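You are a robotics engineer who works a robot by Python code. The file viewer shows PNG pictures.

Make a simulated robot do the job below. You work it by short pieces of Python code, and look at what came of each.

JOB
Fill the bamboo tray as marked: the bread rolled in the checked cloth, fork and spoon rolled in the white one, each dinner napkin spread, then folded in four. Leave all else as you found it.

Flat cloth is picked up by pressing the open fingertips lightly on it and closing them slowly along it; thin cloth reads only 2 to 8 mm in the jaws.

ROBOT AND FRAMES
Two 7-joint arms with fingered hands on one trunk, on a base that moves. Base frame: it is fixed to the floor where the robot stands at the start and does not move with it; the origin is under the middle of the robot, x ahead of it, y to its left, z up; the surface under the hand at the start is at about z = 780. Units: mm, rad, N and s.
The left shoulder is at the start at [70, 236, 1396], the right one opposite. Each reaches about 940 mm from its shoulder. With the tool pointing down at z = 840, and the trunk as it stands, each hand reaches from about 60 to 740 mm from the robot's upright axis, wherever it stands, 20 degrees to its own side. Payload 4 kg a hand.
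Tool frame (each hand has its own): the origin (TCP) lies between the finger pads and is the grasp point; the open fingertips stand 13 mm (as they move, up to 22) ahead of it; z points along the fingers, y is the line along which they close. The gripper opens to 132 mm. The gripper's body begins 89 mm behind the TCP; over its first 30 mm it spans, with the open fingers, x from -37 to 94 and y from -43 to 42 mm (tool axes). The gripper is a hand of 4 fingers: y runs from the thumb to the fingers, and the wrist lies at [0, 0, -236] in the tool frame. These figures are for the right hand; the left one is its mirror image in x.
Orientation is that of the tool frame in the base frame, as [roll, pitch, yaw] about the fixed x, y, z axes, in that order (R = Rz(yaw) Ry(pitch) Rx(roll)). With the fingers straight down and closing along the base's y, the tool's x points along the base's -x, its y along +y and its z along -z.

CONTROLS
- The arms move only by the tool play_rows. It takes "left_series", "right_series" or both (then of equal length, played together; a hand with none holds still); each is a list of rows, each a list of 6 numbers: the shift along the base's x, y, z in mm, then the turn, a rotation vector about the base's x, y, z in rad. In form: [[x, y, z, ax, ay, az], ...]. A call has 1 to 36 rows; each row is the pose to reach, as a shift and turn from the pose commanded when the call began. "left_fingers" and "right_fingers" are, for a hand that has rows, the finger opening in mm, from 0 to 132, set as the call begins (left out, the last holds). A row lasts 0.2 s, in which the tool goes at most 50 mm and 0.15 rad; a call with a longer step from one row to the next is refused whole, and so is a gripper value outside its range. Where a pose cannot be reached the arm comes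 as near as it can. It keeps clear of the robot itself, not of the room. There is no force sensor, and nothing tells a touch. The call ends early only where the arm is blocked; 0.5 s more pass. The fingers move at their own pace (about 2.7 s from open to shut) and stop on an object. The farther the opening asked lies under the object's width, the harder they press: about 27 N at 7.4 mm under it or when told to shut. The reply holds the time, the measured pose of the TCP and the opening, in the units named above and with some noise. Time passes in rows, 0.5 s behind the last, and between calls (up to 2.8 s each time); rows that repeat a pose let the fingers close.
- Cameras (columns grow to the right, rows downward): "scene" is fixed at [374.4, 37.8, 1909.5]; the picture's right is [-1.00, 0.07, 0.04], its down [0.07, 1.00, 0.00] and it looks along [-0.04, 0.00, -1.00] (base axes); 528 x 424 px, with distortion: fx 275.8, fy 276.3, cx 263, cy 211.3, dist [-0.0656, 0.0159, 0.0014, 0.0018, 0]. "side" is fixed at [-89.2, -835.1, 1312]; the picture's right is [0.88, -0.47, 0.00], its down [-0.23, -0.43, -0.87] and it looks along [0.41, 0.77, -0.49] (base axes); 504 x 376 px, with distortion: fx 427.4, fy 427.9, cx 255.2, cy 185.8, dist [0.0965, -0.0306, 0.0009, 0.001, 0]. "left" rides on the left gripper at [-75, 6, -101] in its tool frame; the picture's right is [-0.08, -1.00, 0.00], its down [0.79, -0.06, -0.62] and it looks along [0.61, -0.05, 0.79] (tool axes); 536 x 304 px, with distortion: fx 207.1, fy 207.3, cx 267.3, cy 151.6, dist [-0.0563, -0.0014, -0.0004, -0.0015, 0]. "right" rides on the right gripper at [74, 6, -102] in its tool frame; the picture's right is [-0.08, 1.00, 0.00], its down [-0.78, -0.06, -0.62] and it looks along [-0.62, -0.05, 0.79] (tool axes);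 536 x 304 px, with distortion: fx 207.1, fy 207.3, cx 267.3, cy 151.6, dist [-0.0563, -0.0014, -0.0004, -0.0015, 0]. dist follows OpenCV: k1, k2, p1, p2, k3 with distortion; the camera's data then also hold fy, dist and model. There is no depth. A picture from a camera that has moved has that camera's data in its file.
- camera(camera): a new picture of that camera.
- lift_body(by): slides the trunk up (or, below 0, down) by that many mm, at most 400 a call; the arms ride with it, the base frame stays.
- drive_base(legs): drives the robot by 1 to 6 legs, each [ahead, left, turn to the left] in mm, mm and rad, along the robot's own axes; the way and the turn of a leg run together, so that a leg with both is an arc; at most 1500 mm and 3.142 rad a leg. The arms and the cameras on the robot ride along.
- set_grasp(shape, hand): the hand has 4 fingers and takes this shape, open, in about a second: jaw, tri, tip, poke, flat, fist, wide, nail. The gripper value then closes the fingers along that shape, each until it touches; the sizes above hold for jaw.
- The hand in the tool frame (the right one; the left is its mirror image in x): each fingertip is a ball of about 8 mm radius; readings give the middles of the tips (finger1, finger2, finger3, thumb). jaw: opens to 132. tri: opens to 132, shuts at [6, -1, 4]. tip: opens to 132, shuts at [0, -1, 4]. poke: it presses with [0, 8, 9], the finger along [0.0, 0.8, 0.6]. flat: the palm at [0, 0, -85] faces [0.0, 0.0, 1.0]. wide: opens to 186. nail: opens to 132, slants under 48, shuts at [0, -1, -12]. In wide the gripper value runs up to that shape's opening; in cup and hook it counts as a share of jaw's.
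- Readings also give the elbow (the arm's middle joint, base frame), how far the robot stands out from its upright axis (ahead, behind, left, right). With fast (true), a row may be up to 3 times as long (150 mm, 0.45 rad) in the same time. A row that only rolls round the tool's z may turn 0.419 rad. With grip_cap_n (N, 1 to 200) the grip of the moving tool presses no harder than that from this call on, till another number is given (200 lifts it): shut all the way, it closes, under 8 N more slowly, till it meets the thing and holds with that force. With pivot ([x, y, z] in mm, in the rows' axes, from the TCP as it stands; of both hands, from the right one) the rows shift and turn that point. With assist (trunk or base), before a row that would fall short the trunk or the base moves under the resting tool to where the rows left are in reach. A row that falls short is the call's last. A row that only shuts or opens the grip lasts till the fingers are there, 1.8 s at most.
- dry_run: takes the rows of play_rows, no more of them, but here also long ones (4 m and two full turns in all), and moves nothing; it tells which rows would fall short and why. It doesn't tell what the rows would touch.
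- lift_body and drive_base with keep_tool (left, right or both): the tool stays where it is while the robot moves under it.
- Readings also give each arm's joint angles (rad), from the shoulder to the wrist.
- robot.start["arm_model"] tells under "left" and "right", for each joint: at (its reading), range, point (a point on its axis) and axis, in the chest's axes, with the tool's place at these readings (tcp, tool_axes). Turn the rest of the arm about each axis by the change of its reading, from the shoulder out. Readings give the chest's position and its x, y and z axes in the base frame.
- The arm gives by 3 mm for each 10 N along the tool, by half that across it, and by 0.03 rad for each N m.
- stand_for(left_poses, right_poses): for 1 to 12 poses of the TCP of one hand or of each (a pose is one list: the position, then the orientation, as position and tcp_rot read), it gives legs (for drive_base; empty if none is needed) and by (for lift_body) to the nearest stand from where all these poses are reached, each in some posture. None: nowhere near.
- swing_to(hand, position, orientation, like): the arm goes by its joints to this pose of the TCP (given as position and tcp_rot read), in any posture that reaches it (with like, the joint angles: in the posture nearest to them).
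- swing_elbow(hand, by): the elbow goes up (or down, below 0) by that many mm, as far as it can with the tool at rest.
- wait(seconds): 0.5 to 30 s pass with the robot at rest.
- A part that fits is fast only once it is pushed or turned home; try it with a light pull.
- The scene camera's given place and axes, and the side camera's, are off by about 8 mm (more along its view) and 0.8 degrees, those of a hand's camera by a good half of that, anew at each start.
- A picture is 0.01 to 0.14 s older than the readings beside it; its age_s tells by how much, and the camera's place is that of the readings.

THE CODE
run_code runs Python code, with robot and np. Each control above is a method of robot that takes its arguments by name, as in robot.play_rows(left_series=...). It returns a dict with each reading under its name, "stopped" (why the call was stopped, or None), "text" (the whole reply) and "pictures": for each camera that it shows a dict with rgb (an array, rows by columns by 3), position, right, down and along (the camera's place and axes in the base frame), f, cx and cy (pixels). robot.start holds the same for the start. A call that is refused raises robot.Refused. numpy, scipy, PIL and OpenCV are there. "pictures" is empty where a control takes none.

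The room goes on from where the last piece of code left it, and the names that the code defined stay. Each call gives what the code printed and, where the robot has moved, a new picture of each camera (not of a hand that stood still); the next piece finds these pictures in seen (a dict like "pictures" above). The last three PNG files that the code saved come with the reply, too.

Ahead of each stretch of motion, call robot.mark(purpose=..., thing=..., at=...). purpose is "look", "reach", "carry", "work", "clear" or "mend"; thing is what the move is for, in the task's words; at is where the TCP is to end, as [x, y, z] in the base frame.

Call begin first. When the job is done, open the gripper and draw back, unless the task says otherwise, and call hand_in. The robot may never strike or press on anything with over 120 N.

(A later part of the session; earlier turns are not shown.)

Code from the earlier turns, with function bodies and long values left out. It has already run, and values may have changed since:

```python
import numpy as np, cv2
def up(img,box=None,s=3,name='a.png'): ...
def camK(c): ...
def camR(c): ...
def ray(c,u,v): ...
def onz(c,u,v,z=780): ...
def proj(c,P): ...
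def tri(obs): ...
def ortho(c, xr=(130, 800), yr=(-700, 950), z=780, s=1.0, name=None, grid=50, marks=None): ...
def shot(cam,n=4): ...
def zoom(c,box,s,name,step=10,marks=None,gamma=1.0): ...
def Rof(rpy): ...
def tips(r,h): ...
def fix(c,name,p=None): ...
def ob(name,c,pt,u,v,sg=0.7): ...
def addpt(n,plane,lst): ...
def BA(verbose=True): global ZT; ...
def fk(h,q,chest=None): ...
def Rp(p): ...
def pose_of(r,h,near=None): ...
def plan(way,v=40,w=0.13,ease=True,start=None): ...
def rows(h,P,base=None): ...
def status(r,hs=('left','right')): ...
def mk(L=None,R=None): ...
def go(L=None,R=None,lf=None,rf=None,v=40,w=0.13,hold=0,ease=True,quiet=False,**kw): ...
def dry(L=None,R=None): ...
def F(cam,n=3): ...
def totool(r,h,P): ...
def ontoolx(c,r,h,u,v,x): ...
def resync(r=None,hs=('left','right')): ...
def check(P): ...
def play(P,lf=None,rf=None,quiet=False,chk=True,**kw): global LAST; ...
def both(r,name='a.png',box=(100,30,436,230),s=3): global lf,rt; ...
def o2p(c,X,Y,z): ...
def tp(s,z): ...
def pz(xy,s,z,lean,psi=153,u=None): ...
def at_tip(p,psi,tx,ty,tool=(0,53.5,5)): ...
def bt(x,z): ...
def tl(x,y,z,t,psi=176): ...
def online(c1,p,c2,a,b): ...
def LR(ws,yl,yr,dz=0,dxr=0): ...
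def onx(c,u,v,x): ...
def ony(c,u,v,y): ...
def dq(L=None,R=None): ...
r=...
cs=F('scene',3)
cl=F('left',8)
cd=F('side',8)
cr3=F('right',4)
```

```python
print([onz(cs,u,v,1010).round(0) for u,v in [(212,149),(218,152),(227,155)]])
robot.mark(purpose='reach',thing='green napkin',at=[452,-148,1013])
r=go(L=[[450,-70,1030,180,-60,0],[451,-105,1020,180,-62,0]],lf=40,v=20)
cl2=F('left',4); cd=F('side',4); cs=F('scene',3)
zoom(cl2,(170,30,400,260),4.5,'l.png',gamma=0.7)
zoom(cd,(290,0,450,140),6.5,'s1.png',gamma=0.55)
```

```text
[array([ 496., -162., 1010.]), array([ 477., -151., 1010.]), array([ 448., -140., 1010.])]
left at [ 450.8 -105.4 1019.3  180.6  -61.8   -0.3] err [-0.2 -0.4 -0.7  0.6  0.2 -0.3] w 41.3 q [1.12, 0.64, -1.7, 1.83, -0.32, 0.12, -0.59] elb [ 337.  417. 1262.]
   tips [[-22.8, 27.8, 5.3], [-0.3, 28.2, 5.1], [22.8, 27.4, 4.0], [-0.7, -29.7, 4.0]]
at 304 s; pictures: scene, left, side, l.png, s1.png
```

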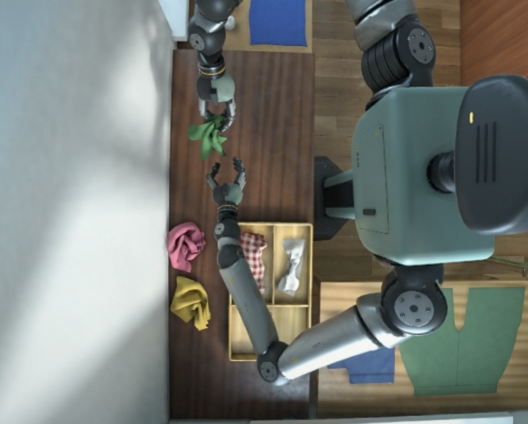

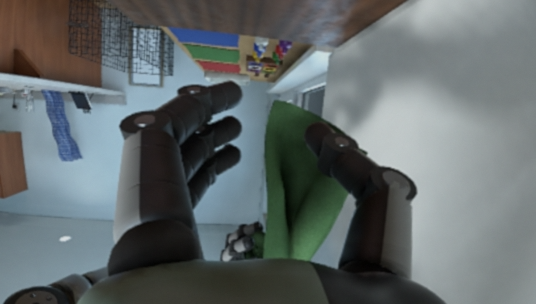

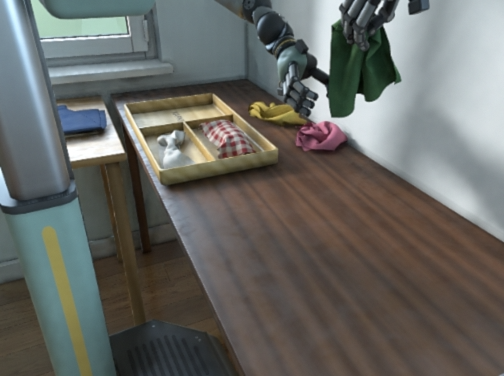

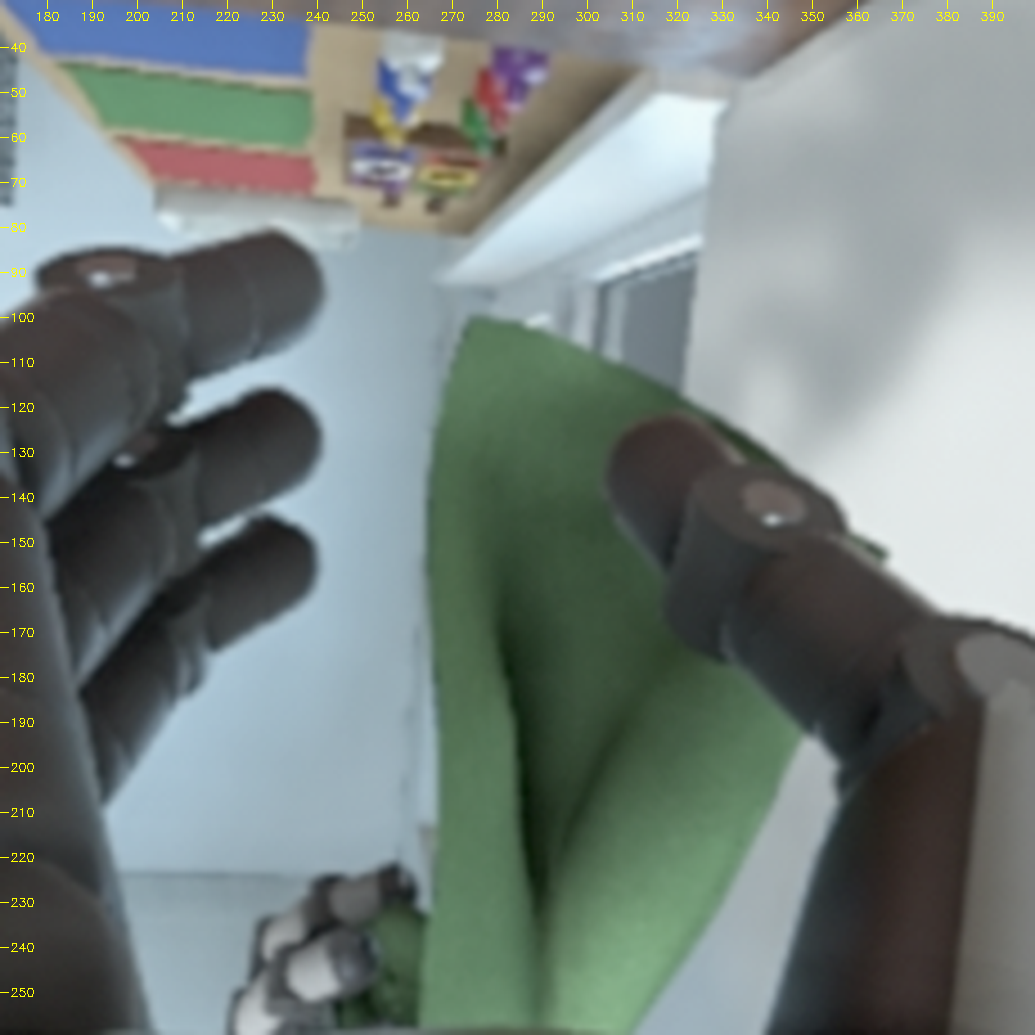

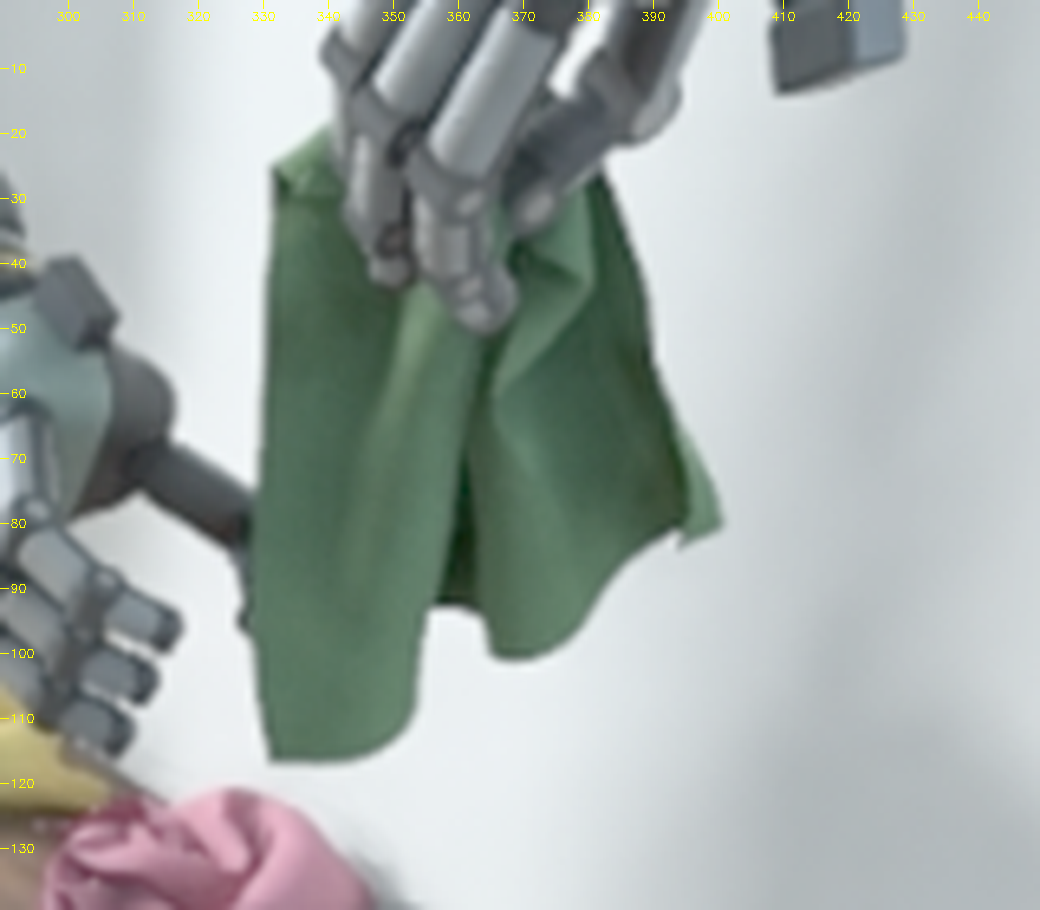

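```python
print(tri([(cl2,274,100),(cd,331,116.5)]))
r=go(L=[[452,-154,1015,180,-62,0]],v=12,quiet=True)
r=go(L=[[452,-154,1015,180,-62,0]],lf=0,hold=4,grip_cap_n=10)
cl2=F('left',3); cd=F('side',4)
zoom(cl2,(170,30,400,260),4.5,'l.png',gamma=0.7)
zoom(cd,(290,0,450,140),6.5,'s1.png',gamma=0.55)
```

```text
(array([ 454.9, -142.8,  995.1]), [0.3675324488374974, 0.36753244883786124])
left at [ 452.2 -154.3 1014.2  180.6  -61.7   -0.3] err [ 0.2 -0.3 -0.8  0.6  0.3 -0.3] w 0.0 q [1.1, 0.51, -1.68, 1.76, -0.33, 0.06, -0.57] elb [ 354.  377. 1247.]
   tips [[-21.9, -3.0, 3.9], [-0.4, 6.1, 7.3], [21.9, -4.6, 4.4], [-0.3, -8.5, 4.5]]
at 312 s; pictures: scene, left, side, l.png, s1.png
```

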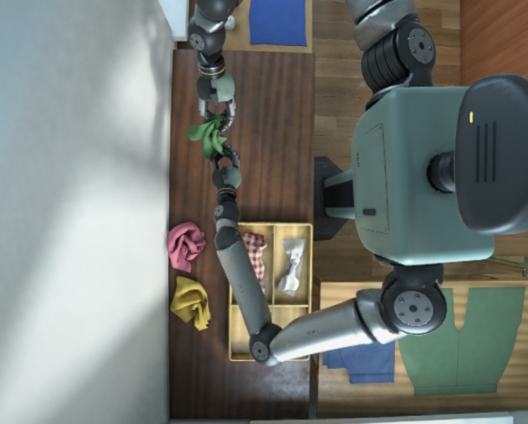

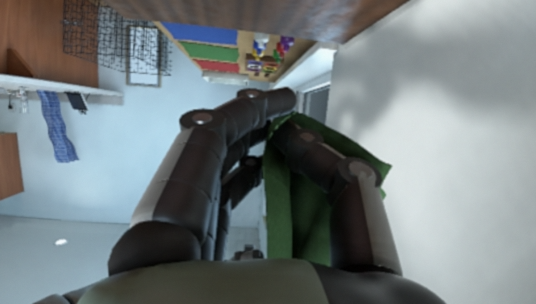

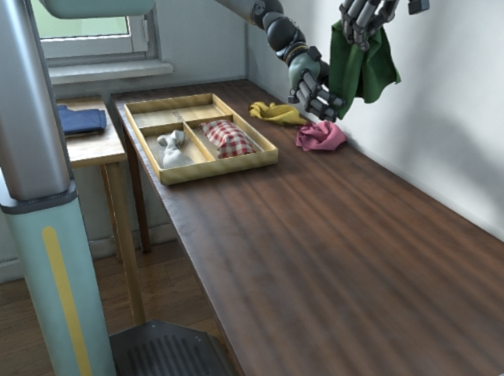

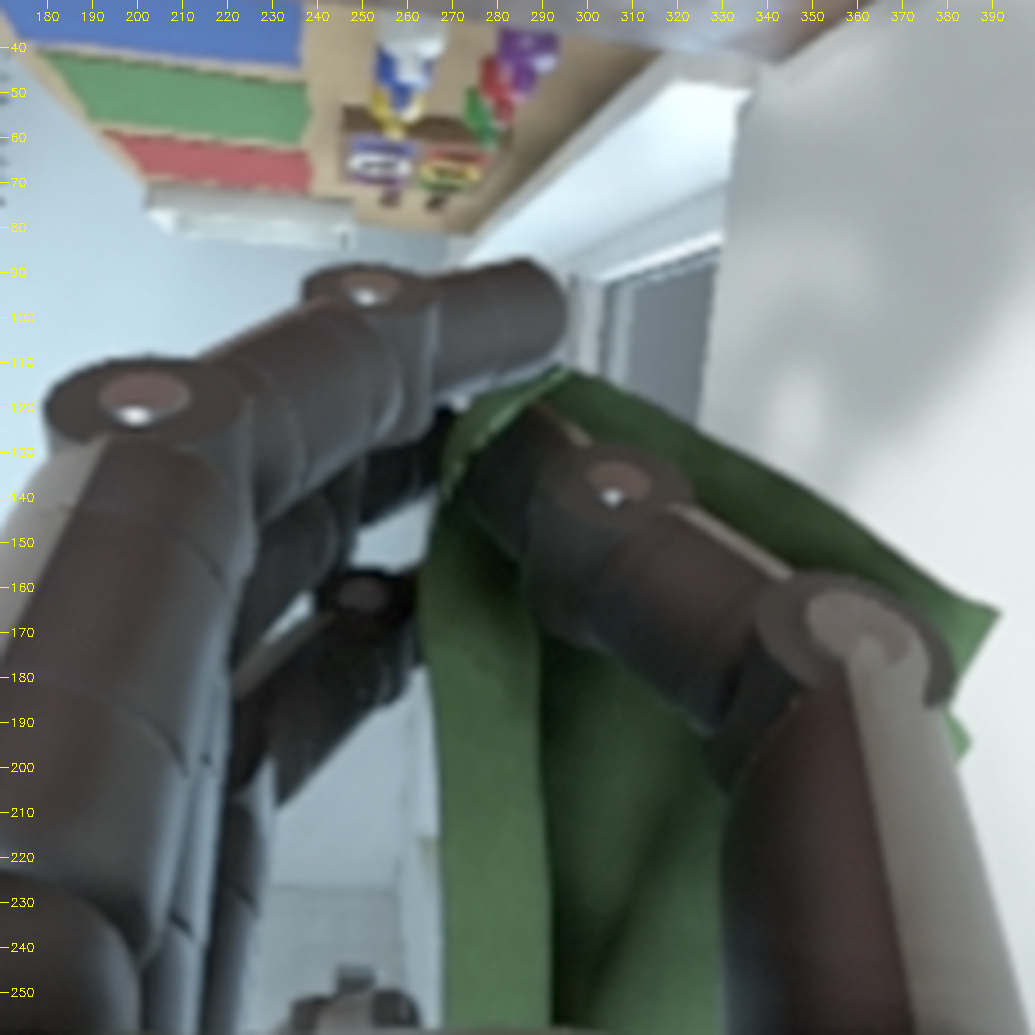

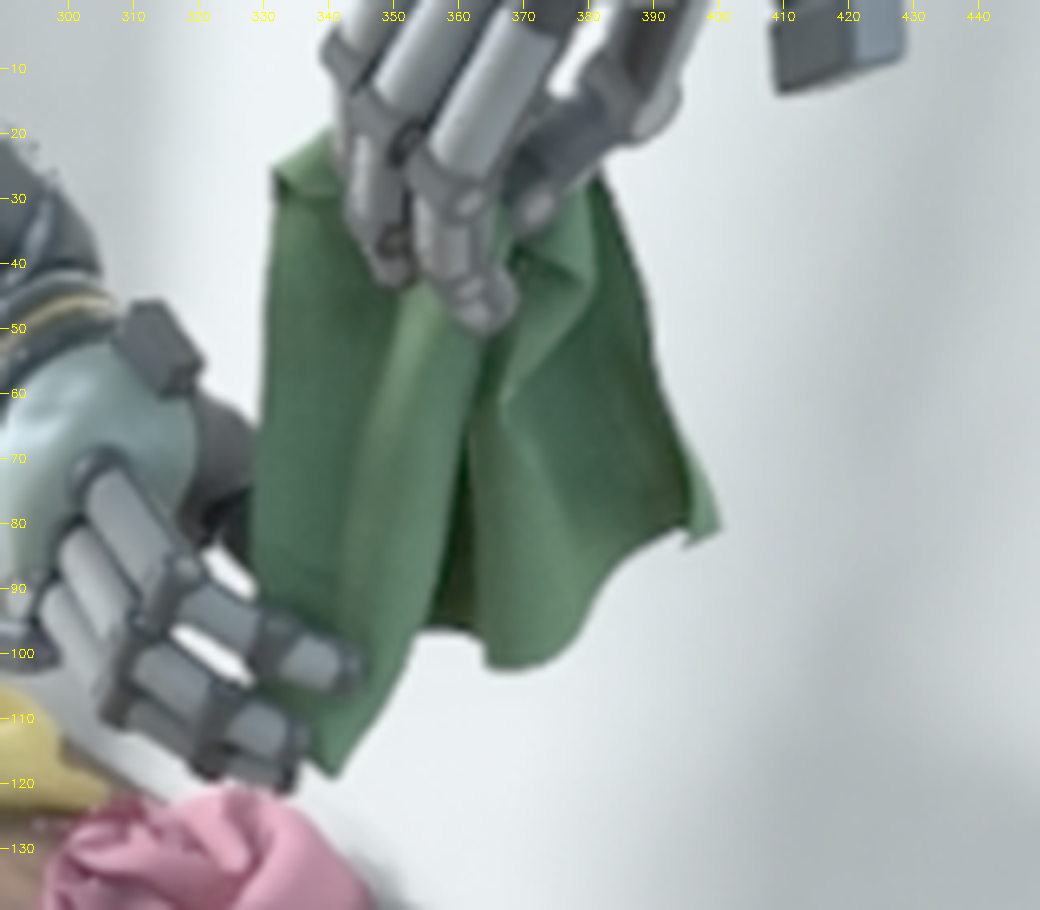

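```python
robot.mark(purpose='work',thing='green napkin',at=[450,-120,1230])
r=go(L=[[452,-130,1070,180,-56,0],[452,-125,1140,180,-48,0]],R=[[450,-255,1135,180,42,0],[450,-275,1085,180,55,0]],v=20,quiet=True)
r=go(R=[[450,-275,1085,180,55,0]],rf=70,hold=2,quiet=True)
r=go(L=[[452,-120,1180,180,-45,0],[452,-115,1215,180,-42,0]],R=[[450,-335,1090,180,57,0],[450,-380,1060,180,58,0]],v=25)
cl2=F('left',2); cd=F('side',4); cs=F('scene',3); cr=F('right',3)
zoom(cr,(150,0,400,260),4,'r.png',gamma=0.6)
zoom(cd,(260,0,440,220),4.8,'s1.png',gamma=0.55)
zoom(cs,(170,110,270,210),9,'c.png',gamma=0.6)
```

```text
left at [ 452.8 -115.  1214.9  180.8  -41.8   -0.3] err [ 0.8  0.  -0.1  0.8  0.2 -0.3] w 0.0 q [1.65, 0.5, -1.49, 2.0, -0.91, 0.12, 0.03] elb [ 392.  373. 1424.]
   tips [[-22.9, -4.9, 2.4], [-0.1, 6.3, 8.1], [24.0, -4.5, 3.9], [-0.3, -8.7, 4.1]]
right at [ 450.4 -379.7 1060.7  180.    57.9   -0.5] err [ 0.4  0.3  0.7 -0.  -0.1 -0.5] w 68.8 q [1.63, 1.35, -2.1, 1.46, -0.87, 1.06, -1.31] elb [ 177. -566. 1387.]
   tips [[23.1, 42.7, 5.3], [-0.9, 43.2, 4.5], [-23.3, 42.4, 4.9], [0.1, -43.4, 2.2]]
at 324 s; pictures: scene, right, left, side, r.png, s1.png, c.png
```

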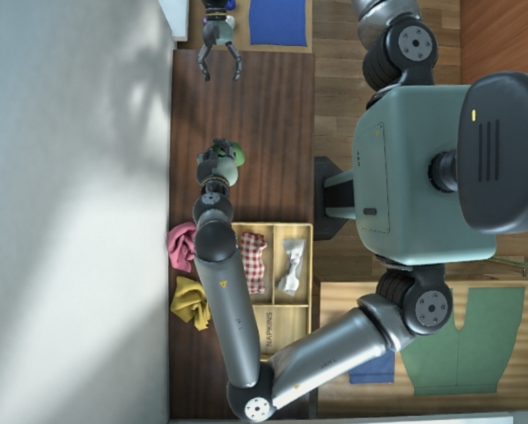

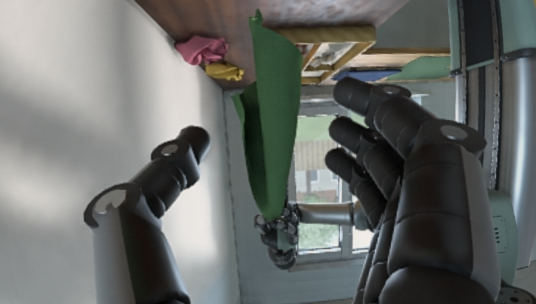

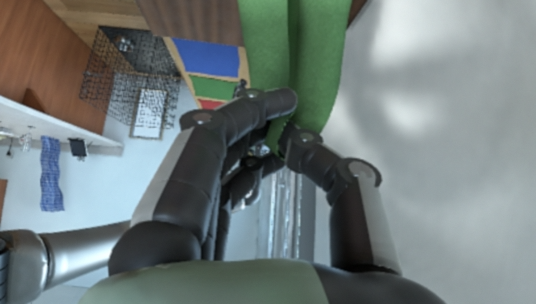

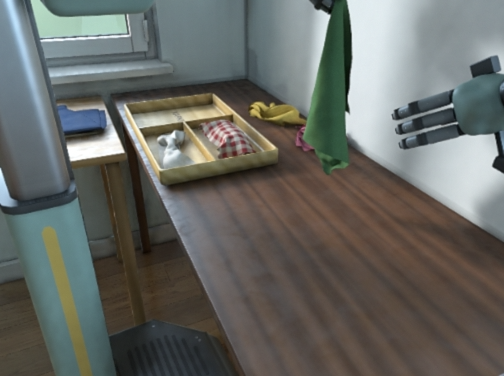

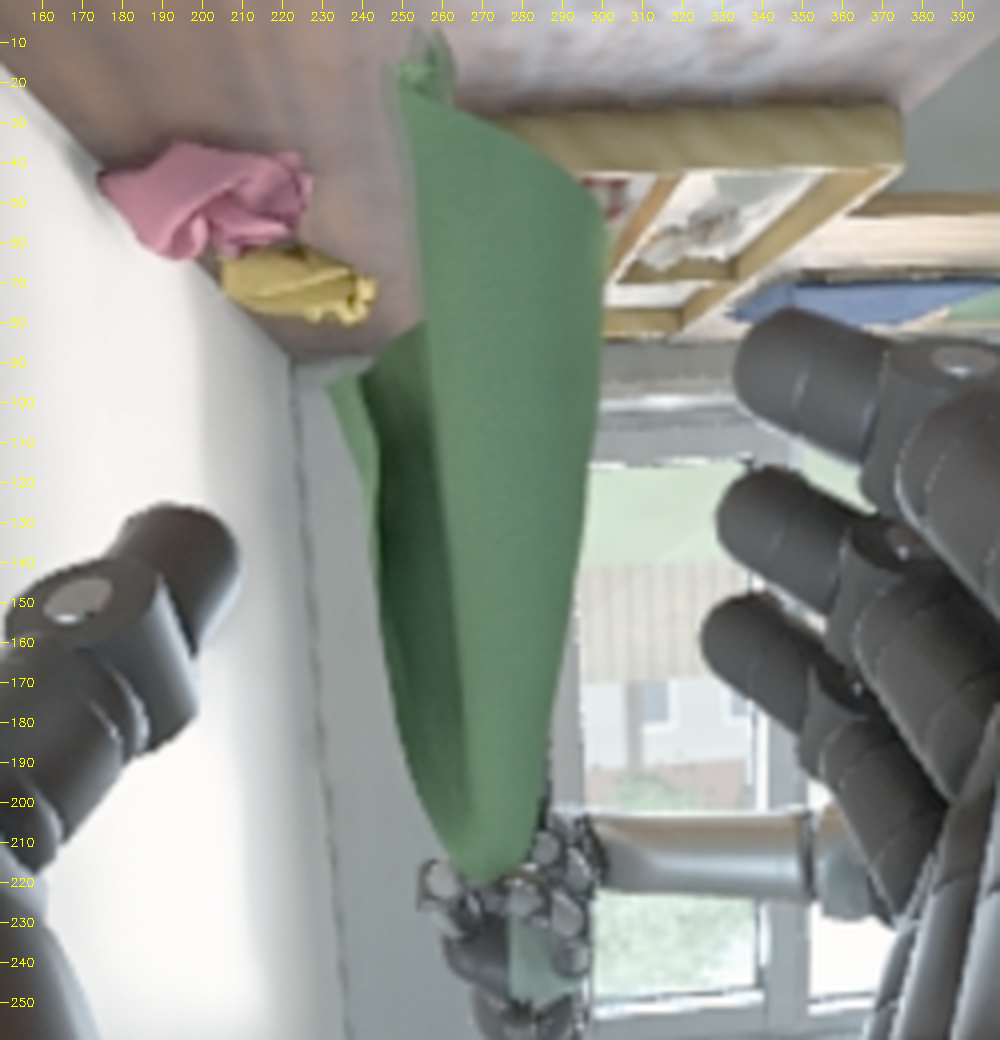

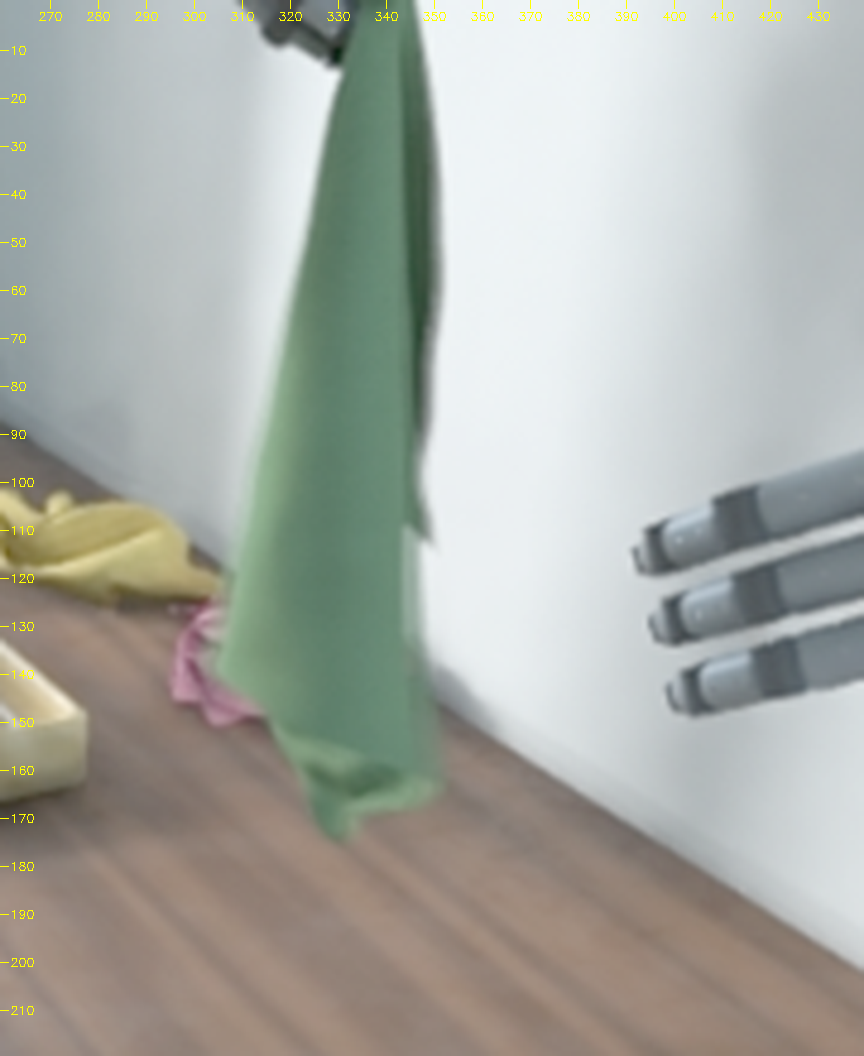

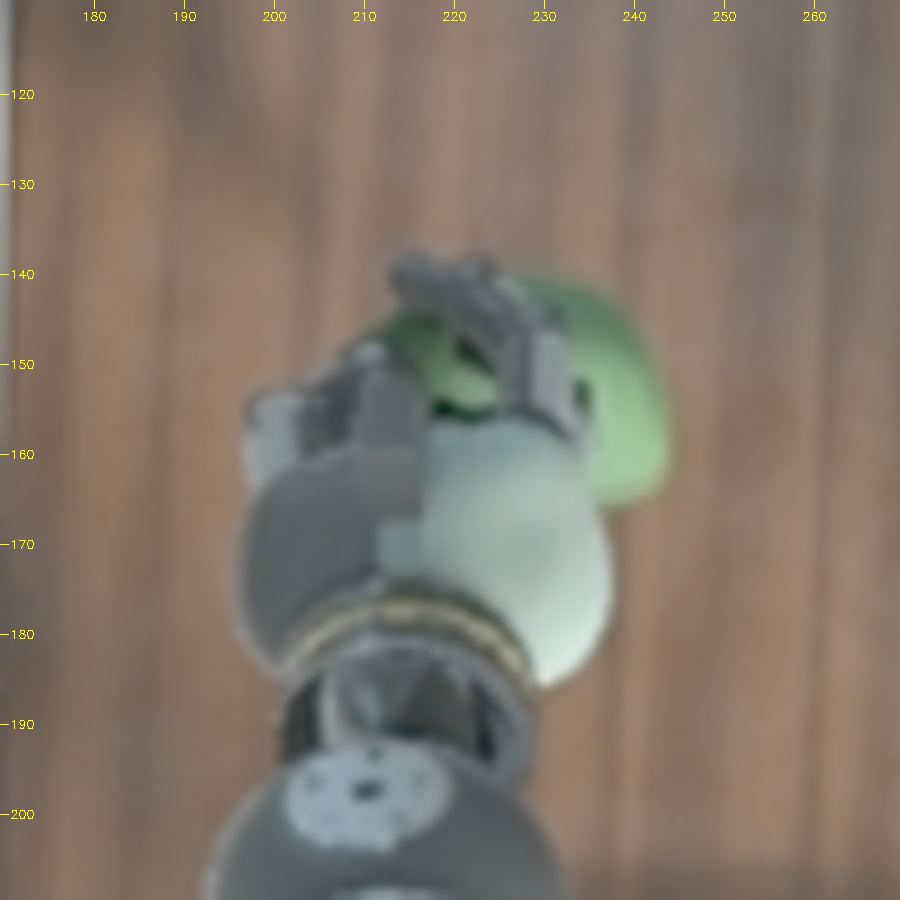

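```python
r=robot.wait(seconds=1.0)
cd=F('side',5); cr=F('right',5); cl=F('left',3)
zoom(cr,(215,0,320,130),8,'r.png',gamma=0.6)
zoom(cd,(290,70,370,185),9,'s1.png',gamma=0.6)
zoom(cl,(210,0,380,190),5.5,'l.png',gamma=0.6)
```

```text
at 326 s; pictures: scene, side, r.png, s1.png, l.png
```

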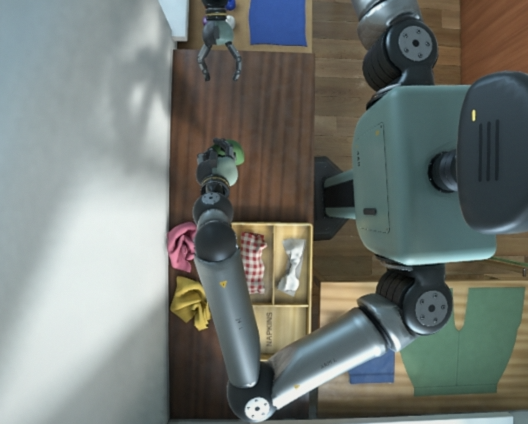

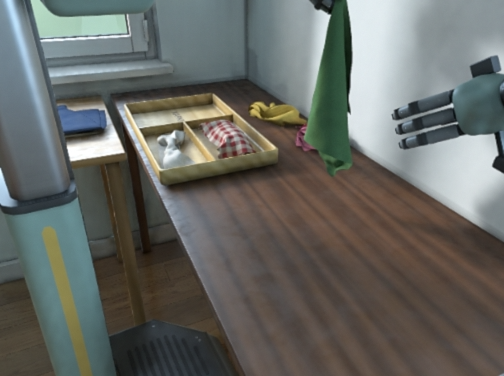

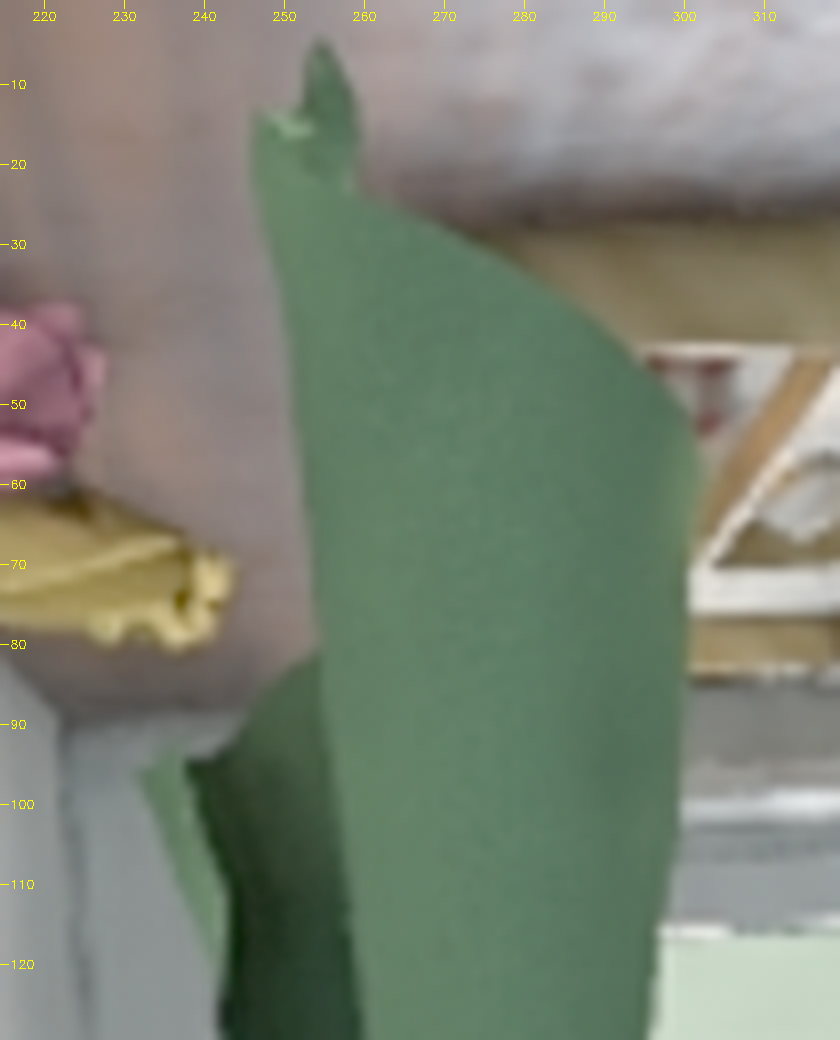

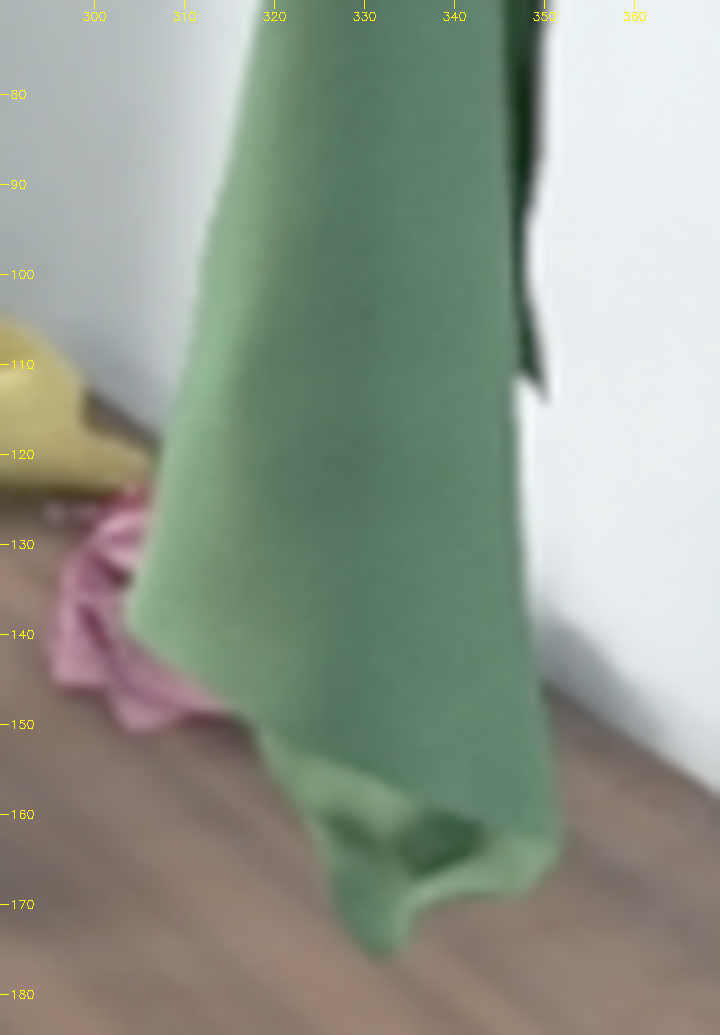

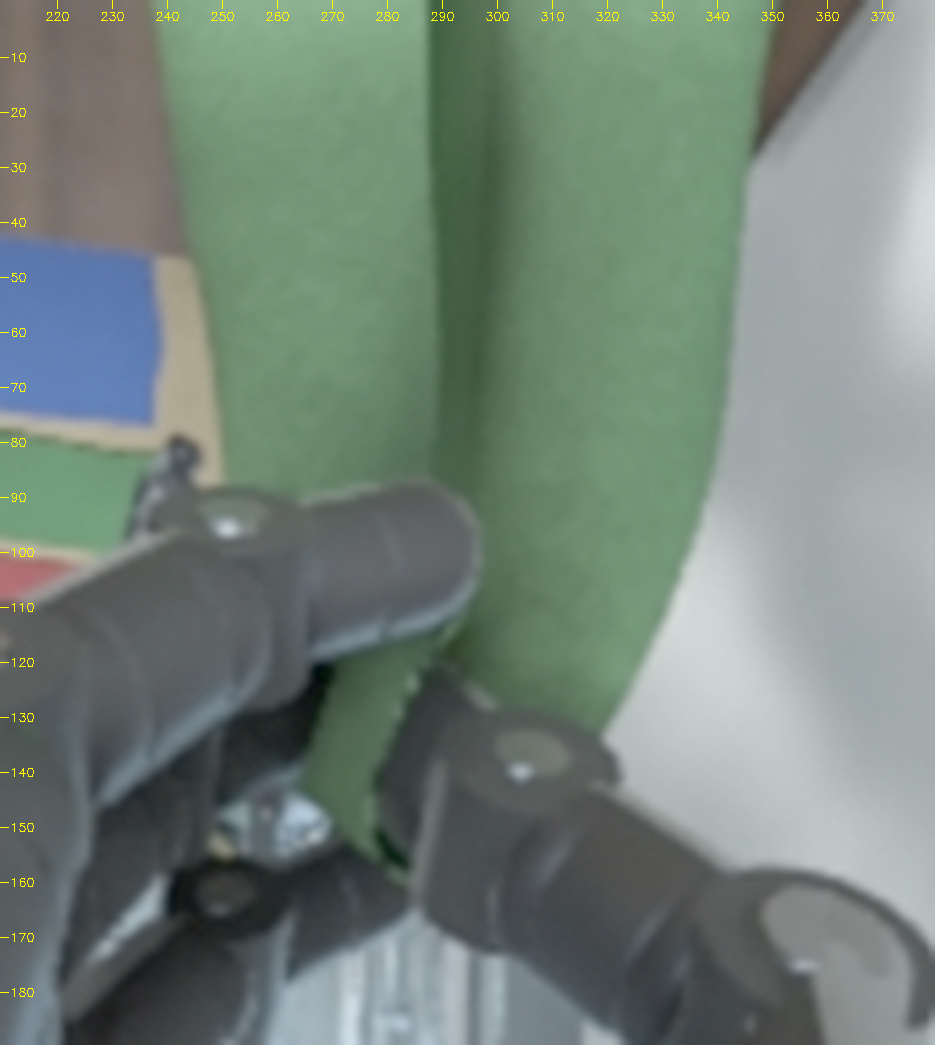

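```python
A=np.array(r['left_position'])
for nm,a,b in [('bottom',(254.5,4),(332,176.5)),('bot2',(247,13),(351.5,164)),('far tip',(232,96),(350.5,114)),('far tip b',(237.5,94.5),(350.5,114)),('near',(302,57),(303.5,139))]:
    p,e=tri([(cr,*a),(cd,*b)]); print(nm,p,np.round(e,1),'dist',np.linalg.norm(p-A).round(0))
```

```text
bottom [ 468.4 -149.8  850.5] [1.1 1.1] dist 366.0
bot2 [ 476.5 -201.6  897.8] [6. 6.] dist 329.0
far tip [ 518.7 -130.3  988.6] [2.9 2.9] dist 236.0
far tip b [ 507.8 -141.7  991.3] [0.1 0.1] dist 232.0
near [ 396.3 -132.   942.9] [8.6 8.6] dist 278.0
at 326 s; pictures: none, as the robot has not moved
```

```python
robot.mark(purpose='reach',thing='green napkin',at=[468,-160,970])
r=go(L=[[452,-110,1320,180,-45,0]],R=[[462,-310,1020,180,58,0],[468,-255,995,180,58,0]],rf=60,v=20,hold=3)
cd=F('side',5); cr=F('right',5)
zoom(cr,(170,50,370,260),5,'r.png',gamma=0.6)
zoom(cd,(290,10,380,140),8,'s1.png',gamma=0.6)
```

```text
Traceback (most recent call last):
  File "code128", line 2, in <module>
    r=go(L=[[452,-110,1320,180,-45,0]],R=[[462,-310,1020,180,58,0],[468,-255,995,180,58,0]],rf=60,v=20,hold=3)
  File "code7", line 70, in go
    P=plan(mk(L,R),v,w,ease)
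  File "code7", line 26, in plan
    s=np.concatenate([[0],np.cumsum(cost)]); f={h:PchipInterpolator(s,W[h]) for h in hs}
                                                  ~~~~~~~~~~~~~~~~~^^^^^^^^
ValueError: The length of `y` along `axis`=0 doesn't match the length of `x`
at 326 s; pictures: none, as the robot has not moved
```

```python
r=go(L=[[452,-112,1275,180,-44,0],[452,-110,1320,180,-45,0]],R=[[462,-310,1020,180,58,0],[468,-255,995,180,58,0]],rf=60,v=20,hold=3)
cd=F('side',5); cr=F('right',5)
zoom(cr,(170,50,370,260),5,'r.png',gamma=0.6)
zoom(cd,(290,10,380,140),8,'s1.png',gamma=0.6)
```

```text
left at [ 451.8 -108.6 1320.9  180.5  -44.8   -0.1] err [-0.2  1.4  0.9  0.5  0.2 -0.1] w 0.0 q [1.77, 0.52, -1.34, 1.98, -0.98, 0.29, 0.13] elb [ 381.  382. 1468.]
   tips [[-22.9, -4.9, 2.4], [-0.1, 6.3, 8.1], [24.0, -4.5, 3.9], [-0.3, -8.7, 4.1]]
right at [ 468.8 -254.6  995.6  180.    58.    -0.2] err [ 0.8  0.4  0.6  0.   0.  -0.2] w 59.5 q [1.33, 1.21, -1.94, 1.61, -0.49, 0.8, -1.0] elb [ 211. -548. 1349.]
   tips [[22.8, 37.9, 4.7], [0.2, 38.1, 5.6], [-22.6, 37.7, 4.8], [0.1, -39.4, 2.4]]
at 330 s; pictures: scene, right, left, side, r.png, s1.png
```

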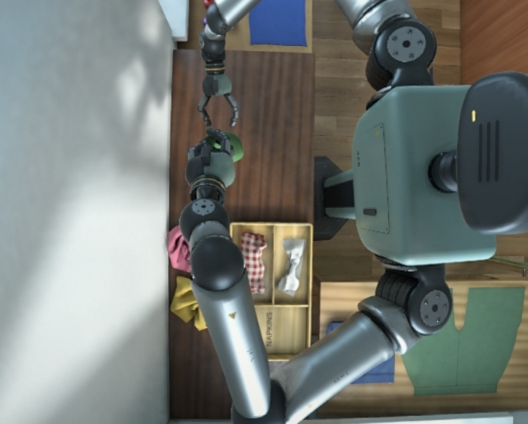

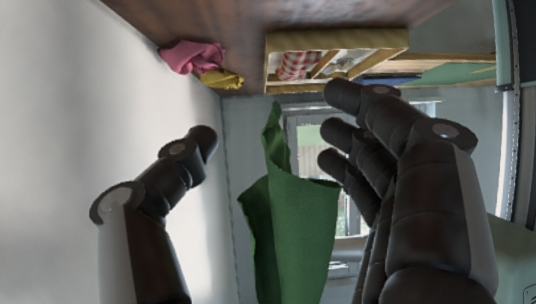

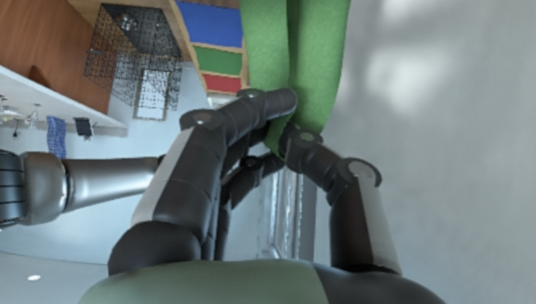

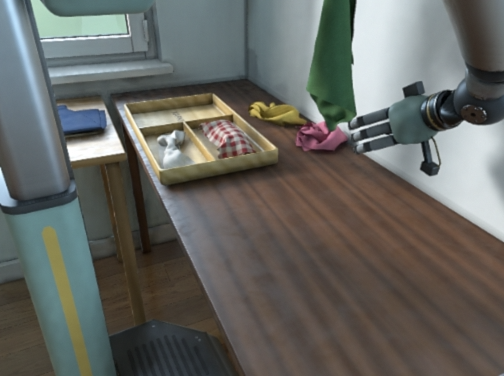

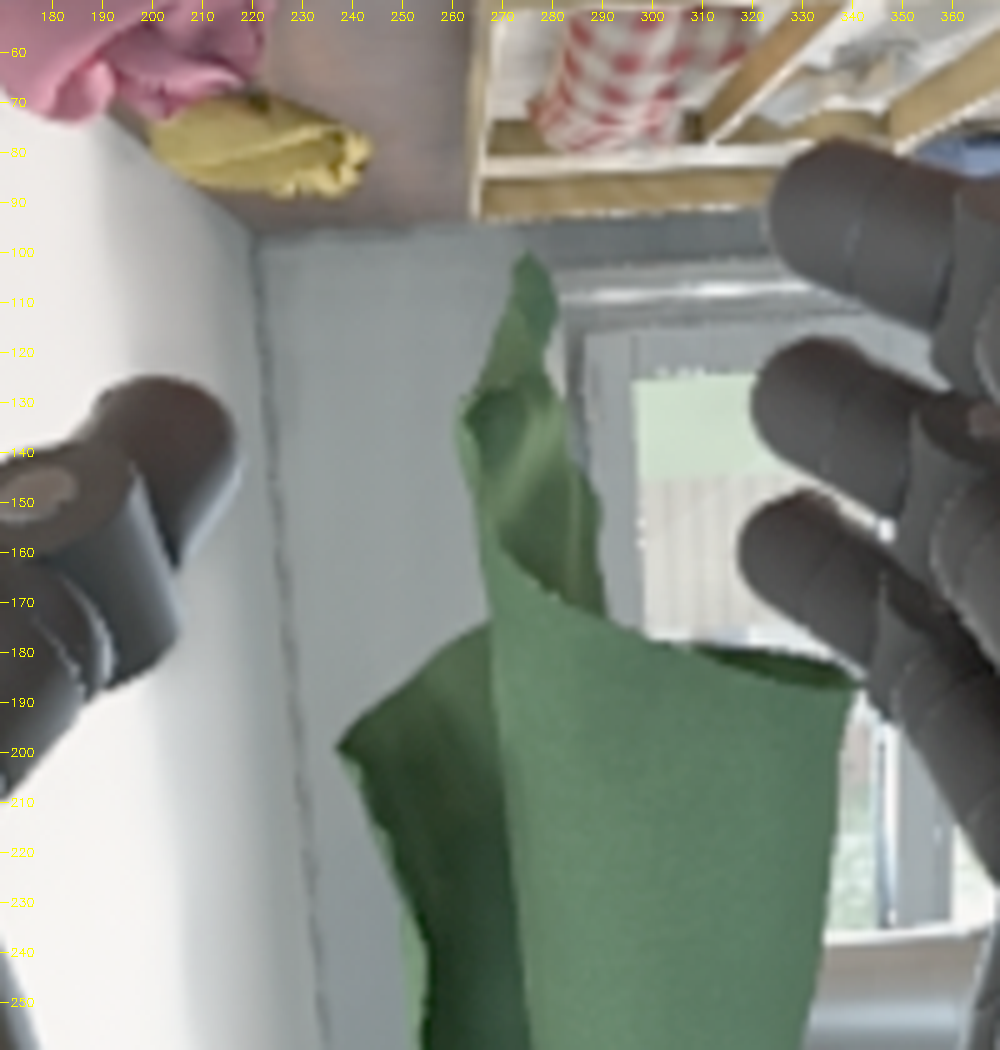

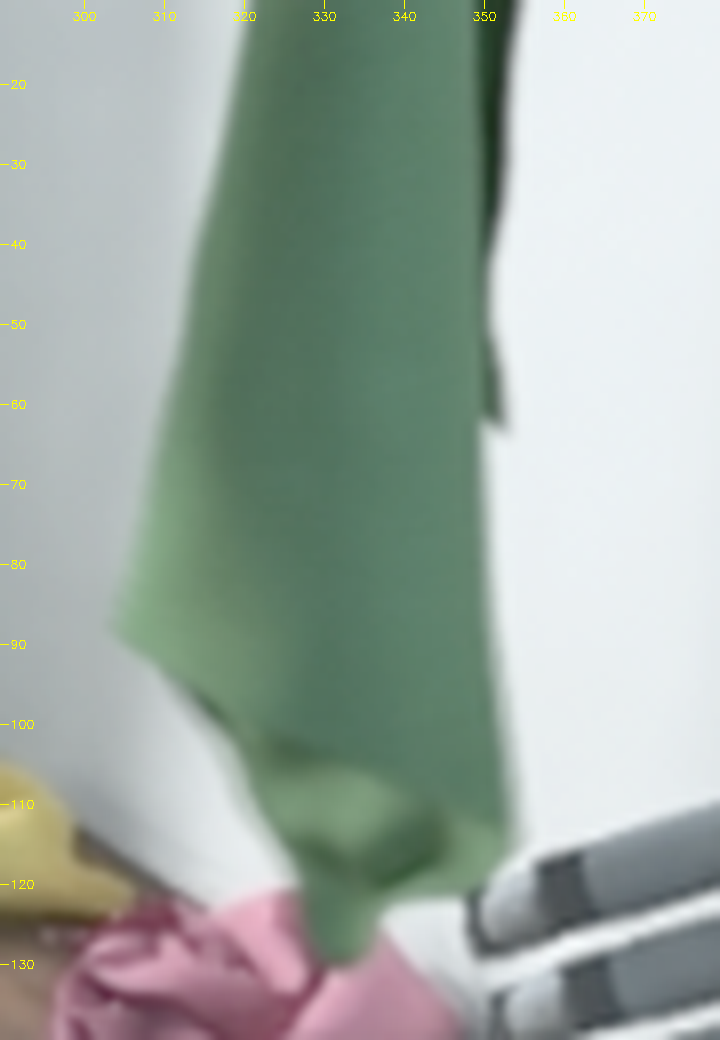

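```python
A=np.array(r['left_position'])
for nm,a,b in [('bottom',(275.5,100),(332,130.5)),('bot2',(263,133),(354.5,117)),('far tip',(236.5,199),(353,63.8))]:
    p,e=tri([(cr,*a),(cd,*b)]); print(nm,p,np.round(e,1),'dist',np.linalg.norm(p-A).round(0))
from scipy.spatial.transform import Rotation as Ro
def azp(p,a,t,roll=0):
    # hand with heading 180, tilted by t about base x, then the whole turned by a about the vertical
    R=Ro.from_euler('z',a,degrees=True).as_matrix()@Rp([0,0,0,180+roll,t,0])
    # solve R = Ry(ty) Rx(tx) Rz(psi) R0
    M=R@Rp([0,0,0,0,0,0]).T
    ty,tx,psi=Ro.from_matrix(M).as_euler('YXZ',degrees=True)
    out=[p[0],p[1],p[2],psi%360,tx,ty]
    assert np.allclose(Rp(out),R,atol=1e-6)
    return [round(float(v),1) for v in out]
for a,t,z in [(-45,-35,1250),(-60,-25,1230),(-75,-20,1220)]:
    print(a,t,azp([452,-110,z],a,t),dq([azp([452,-110,(z+1320)/2],a/2,(t-45)/2),azp([452,-110,z],a,t)],None))
for a in (20,35,50):
    print(a,dq(None,[azp([500,-230,1020],a,58),azp([485,-170,1020],a,58)]))
```

```text
bottom [ 460.4 -143.4  961.6] [1.5 1.5] dist 361.0
bot2 [ 476.  -187.8  999.7] [5.9 5.9] dist 332.0
far tip [ 523.  -107.5 1085.4] [4.7 4.7] dist 246.0
Traceback (most recent call last):
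  File "code130", line 15, in <module>
    print(a,t,azp([452,-110,z],a,t),dq([azp([452,-110,(z+1320)/2],a/2,(t-45)/2),azp([452,-110,z],a,t)],None))
              ~~~^^^^^^^^^^^^^^^^^^
  File "code130", line 12, in azp
    assert np.allclose(Rp(out),R,atol=1e-6)
           ~~~~~~~~~~~^^^^^^^^^^^^^^^^^^^^^
AssertionError
at 330 s; pictures: none, as the robot has not moved
```

```python
for order in ('YXZ','XYZ'):
    M=Rp([0,0,0,150,20,30])@Rp([0,0,0,0,0,0]).T
    print(order,Ro.from_matrix(M).as_euler(order,degrees=True))
def pose_R(p,R):
    M=R@Rp([0,0,0,0,0,0]).T
    for order in ('XYZ','YXZ'):
        e=Ro.from_matrix(M).as_euler(order,degrees=True)
        tx,ty=(e[0],e[1]) if order=='XYZ' else (e[1],e[0])
        out=[p[0],p[1],p[2],e[2]%360,tx,ty]
        if np.allclose(Rp(out),R,atol=1e-6): return [round(float(v),2) for v in out]
    from scipy.optimize import least_squares
    s=least_squares(lambda x:(Rp([0,0,0,*x])-R).ravel(),[e[2]%360,0,0]); return [p[0],p[1],p[2],*np.round(s.x,2)]
def azp(p,a,t,roll=0):
    return pose_R(p,Ro.from_euler('z',a,degrees=True).as_matrix()@Rp([0,0,0,180+roll,t,0]))
for a,t,z in [(-45,-35,1250),(-60,-25,1230),(-75,-20,1220)]:
    print(a,t,azp([452,-110,z],a,t),dq([azp([452,-110,(z+1320)/2],a/2,(t-45)/2),azp([452,-110,z],a,t)],None))
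for a in (20,35,50):
    print(a,dq(None,[azp([500,-230,1020],a,58),azp([485,-170,1020],a,58)]))
```

```text
YXZ [ 31.2  19.1 155.4]
XYZ [ 22.   29.3 144.2]
-45 -35 [452, -110, 1250, np.float64(135.0), np.float64(-24.75), np.float64(24.75)] OK
-60 -25 [452, -110, 1230, np.float64(120.0), np.float64(-12.5), np.float64(21.65)] OK
-75 -20 [452, -110, 1220, np.float64(105.0), np.float64(-5.18), np.float64(19.32)] OK
20 OK
35 OK
50 right hand would fall short: row 1, 2 (row 1: joint 3 at its end (1 is at the shoulder); short by 6.0 mm and 0.105 rad; another posture of the arm reaches the last pose;
at 330 s; pictures: scene, side
```

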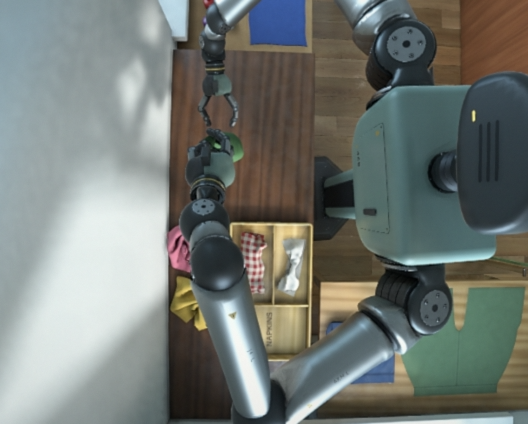

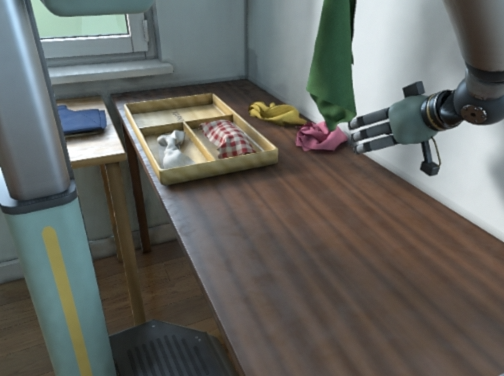

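```python
robot.mark(purpose='reach',thing='green napkin',at=[465,-170,1000])
r=go(L=[azp([452,-100,1280],-35,-34),azp([452,-95,1235],-72,-22)],R=[[468,-275,1005,180,58,0],[468,-280,1020,180,58,0]],rf=50,v=20,w=0.09,hold=4)
cd=F('side',4); cr=F('right',4)
zoom(cr,(170,10,370,260),4.2,'r.png',gamma=0.6)
zoom(cd,(280,0,380,180),6,'s1.png',gamma=0.6)
```

```text
left at [ 452.7  -96.8 1234.2  108.4   -7.1   20.6] err [ 0.7 -1.8 -0.8  0.4 -0.3 -0.3] w 0.0 q [2.13, -0.05, -1.97, 1.38, -1.14, 1.0, -1.32] elb [ 367.  190. 1567.]
   tips [[-22.9, -4.9, 2.4], [-0.1, 6.3, 8.1], [24.0, -4.5, 3.9], [-0.6, -8.5, 2.9]]
right at [ 467.2 -281.7 1019.7  180.    58.    -0.2] err [-0.8 -1.7 -0.3  0.   0.  -0.2] w 50.8 q [1.4, 1.27, -1.94, 1.62, -0.59, 0.85, -1.04] elb [ 199. -559. 1362.]
   tips [[22.8, 32.8, 5.1], [0.1, 33.2, 4.6], [-23.3, 32.6, 4.9], [0.3, -35.2, 2.8]]
at 336 s; pictures: scene, right, left, side, r.png, s1.png
```

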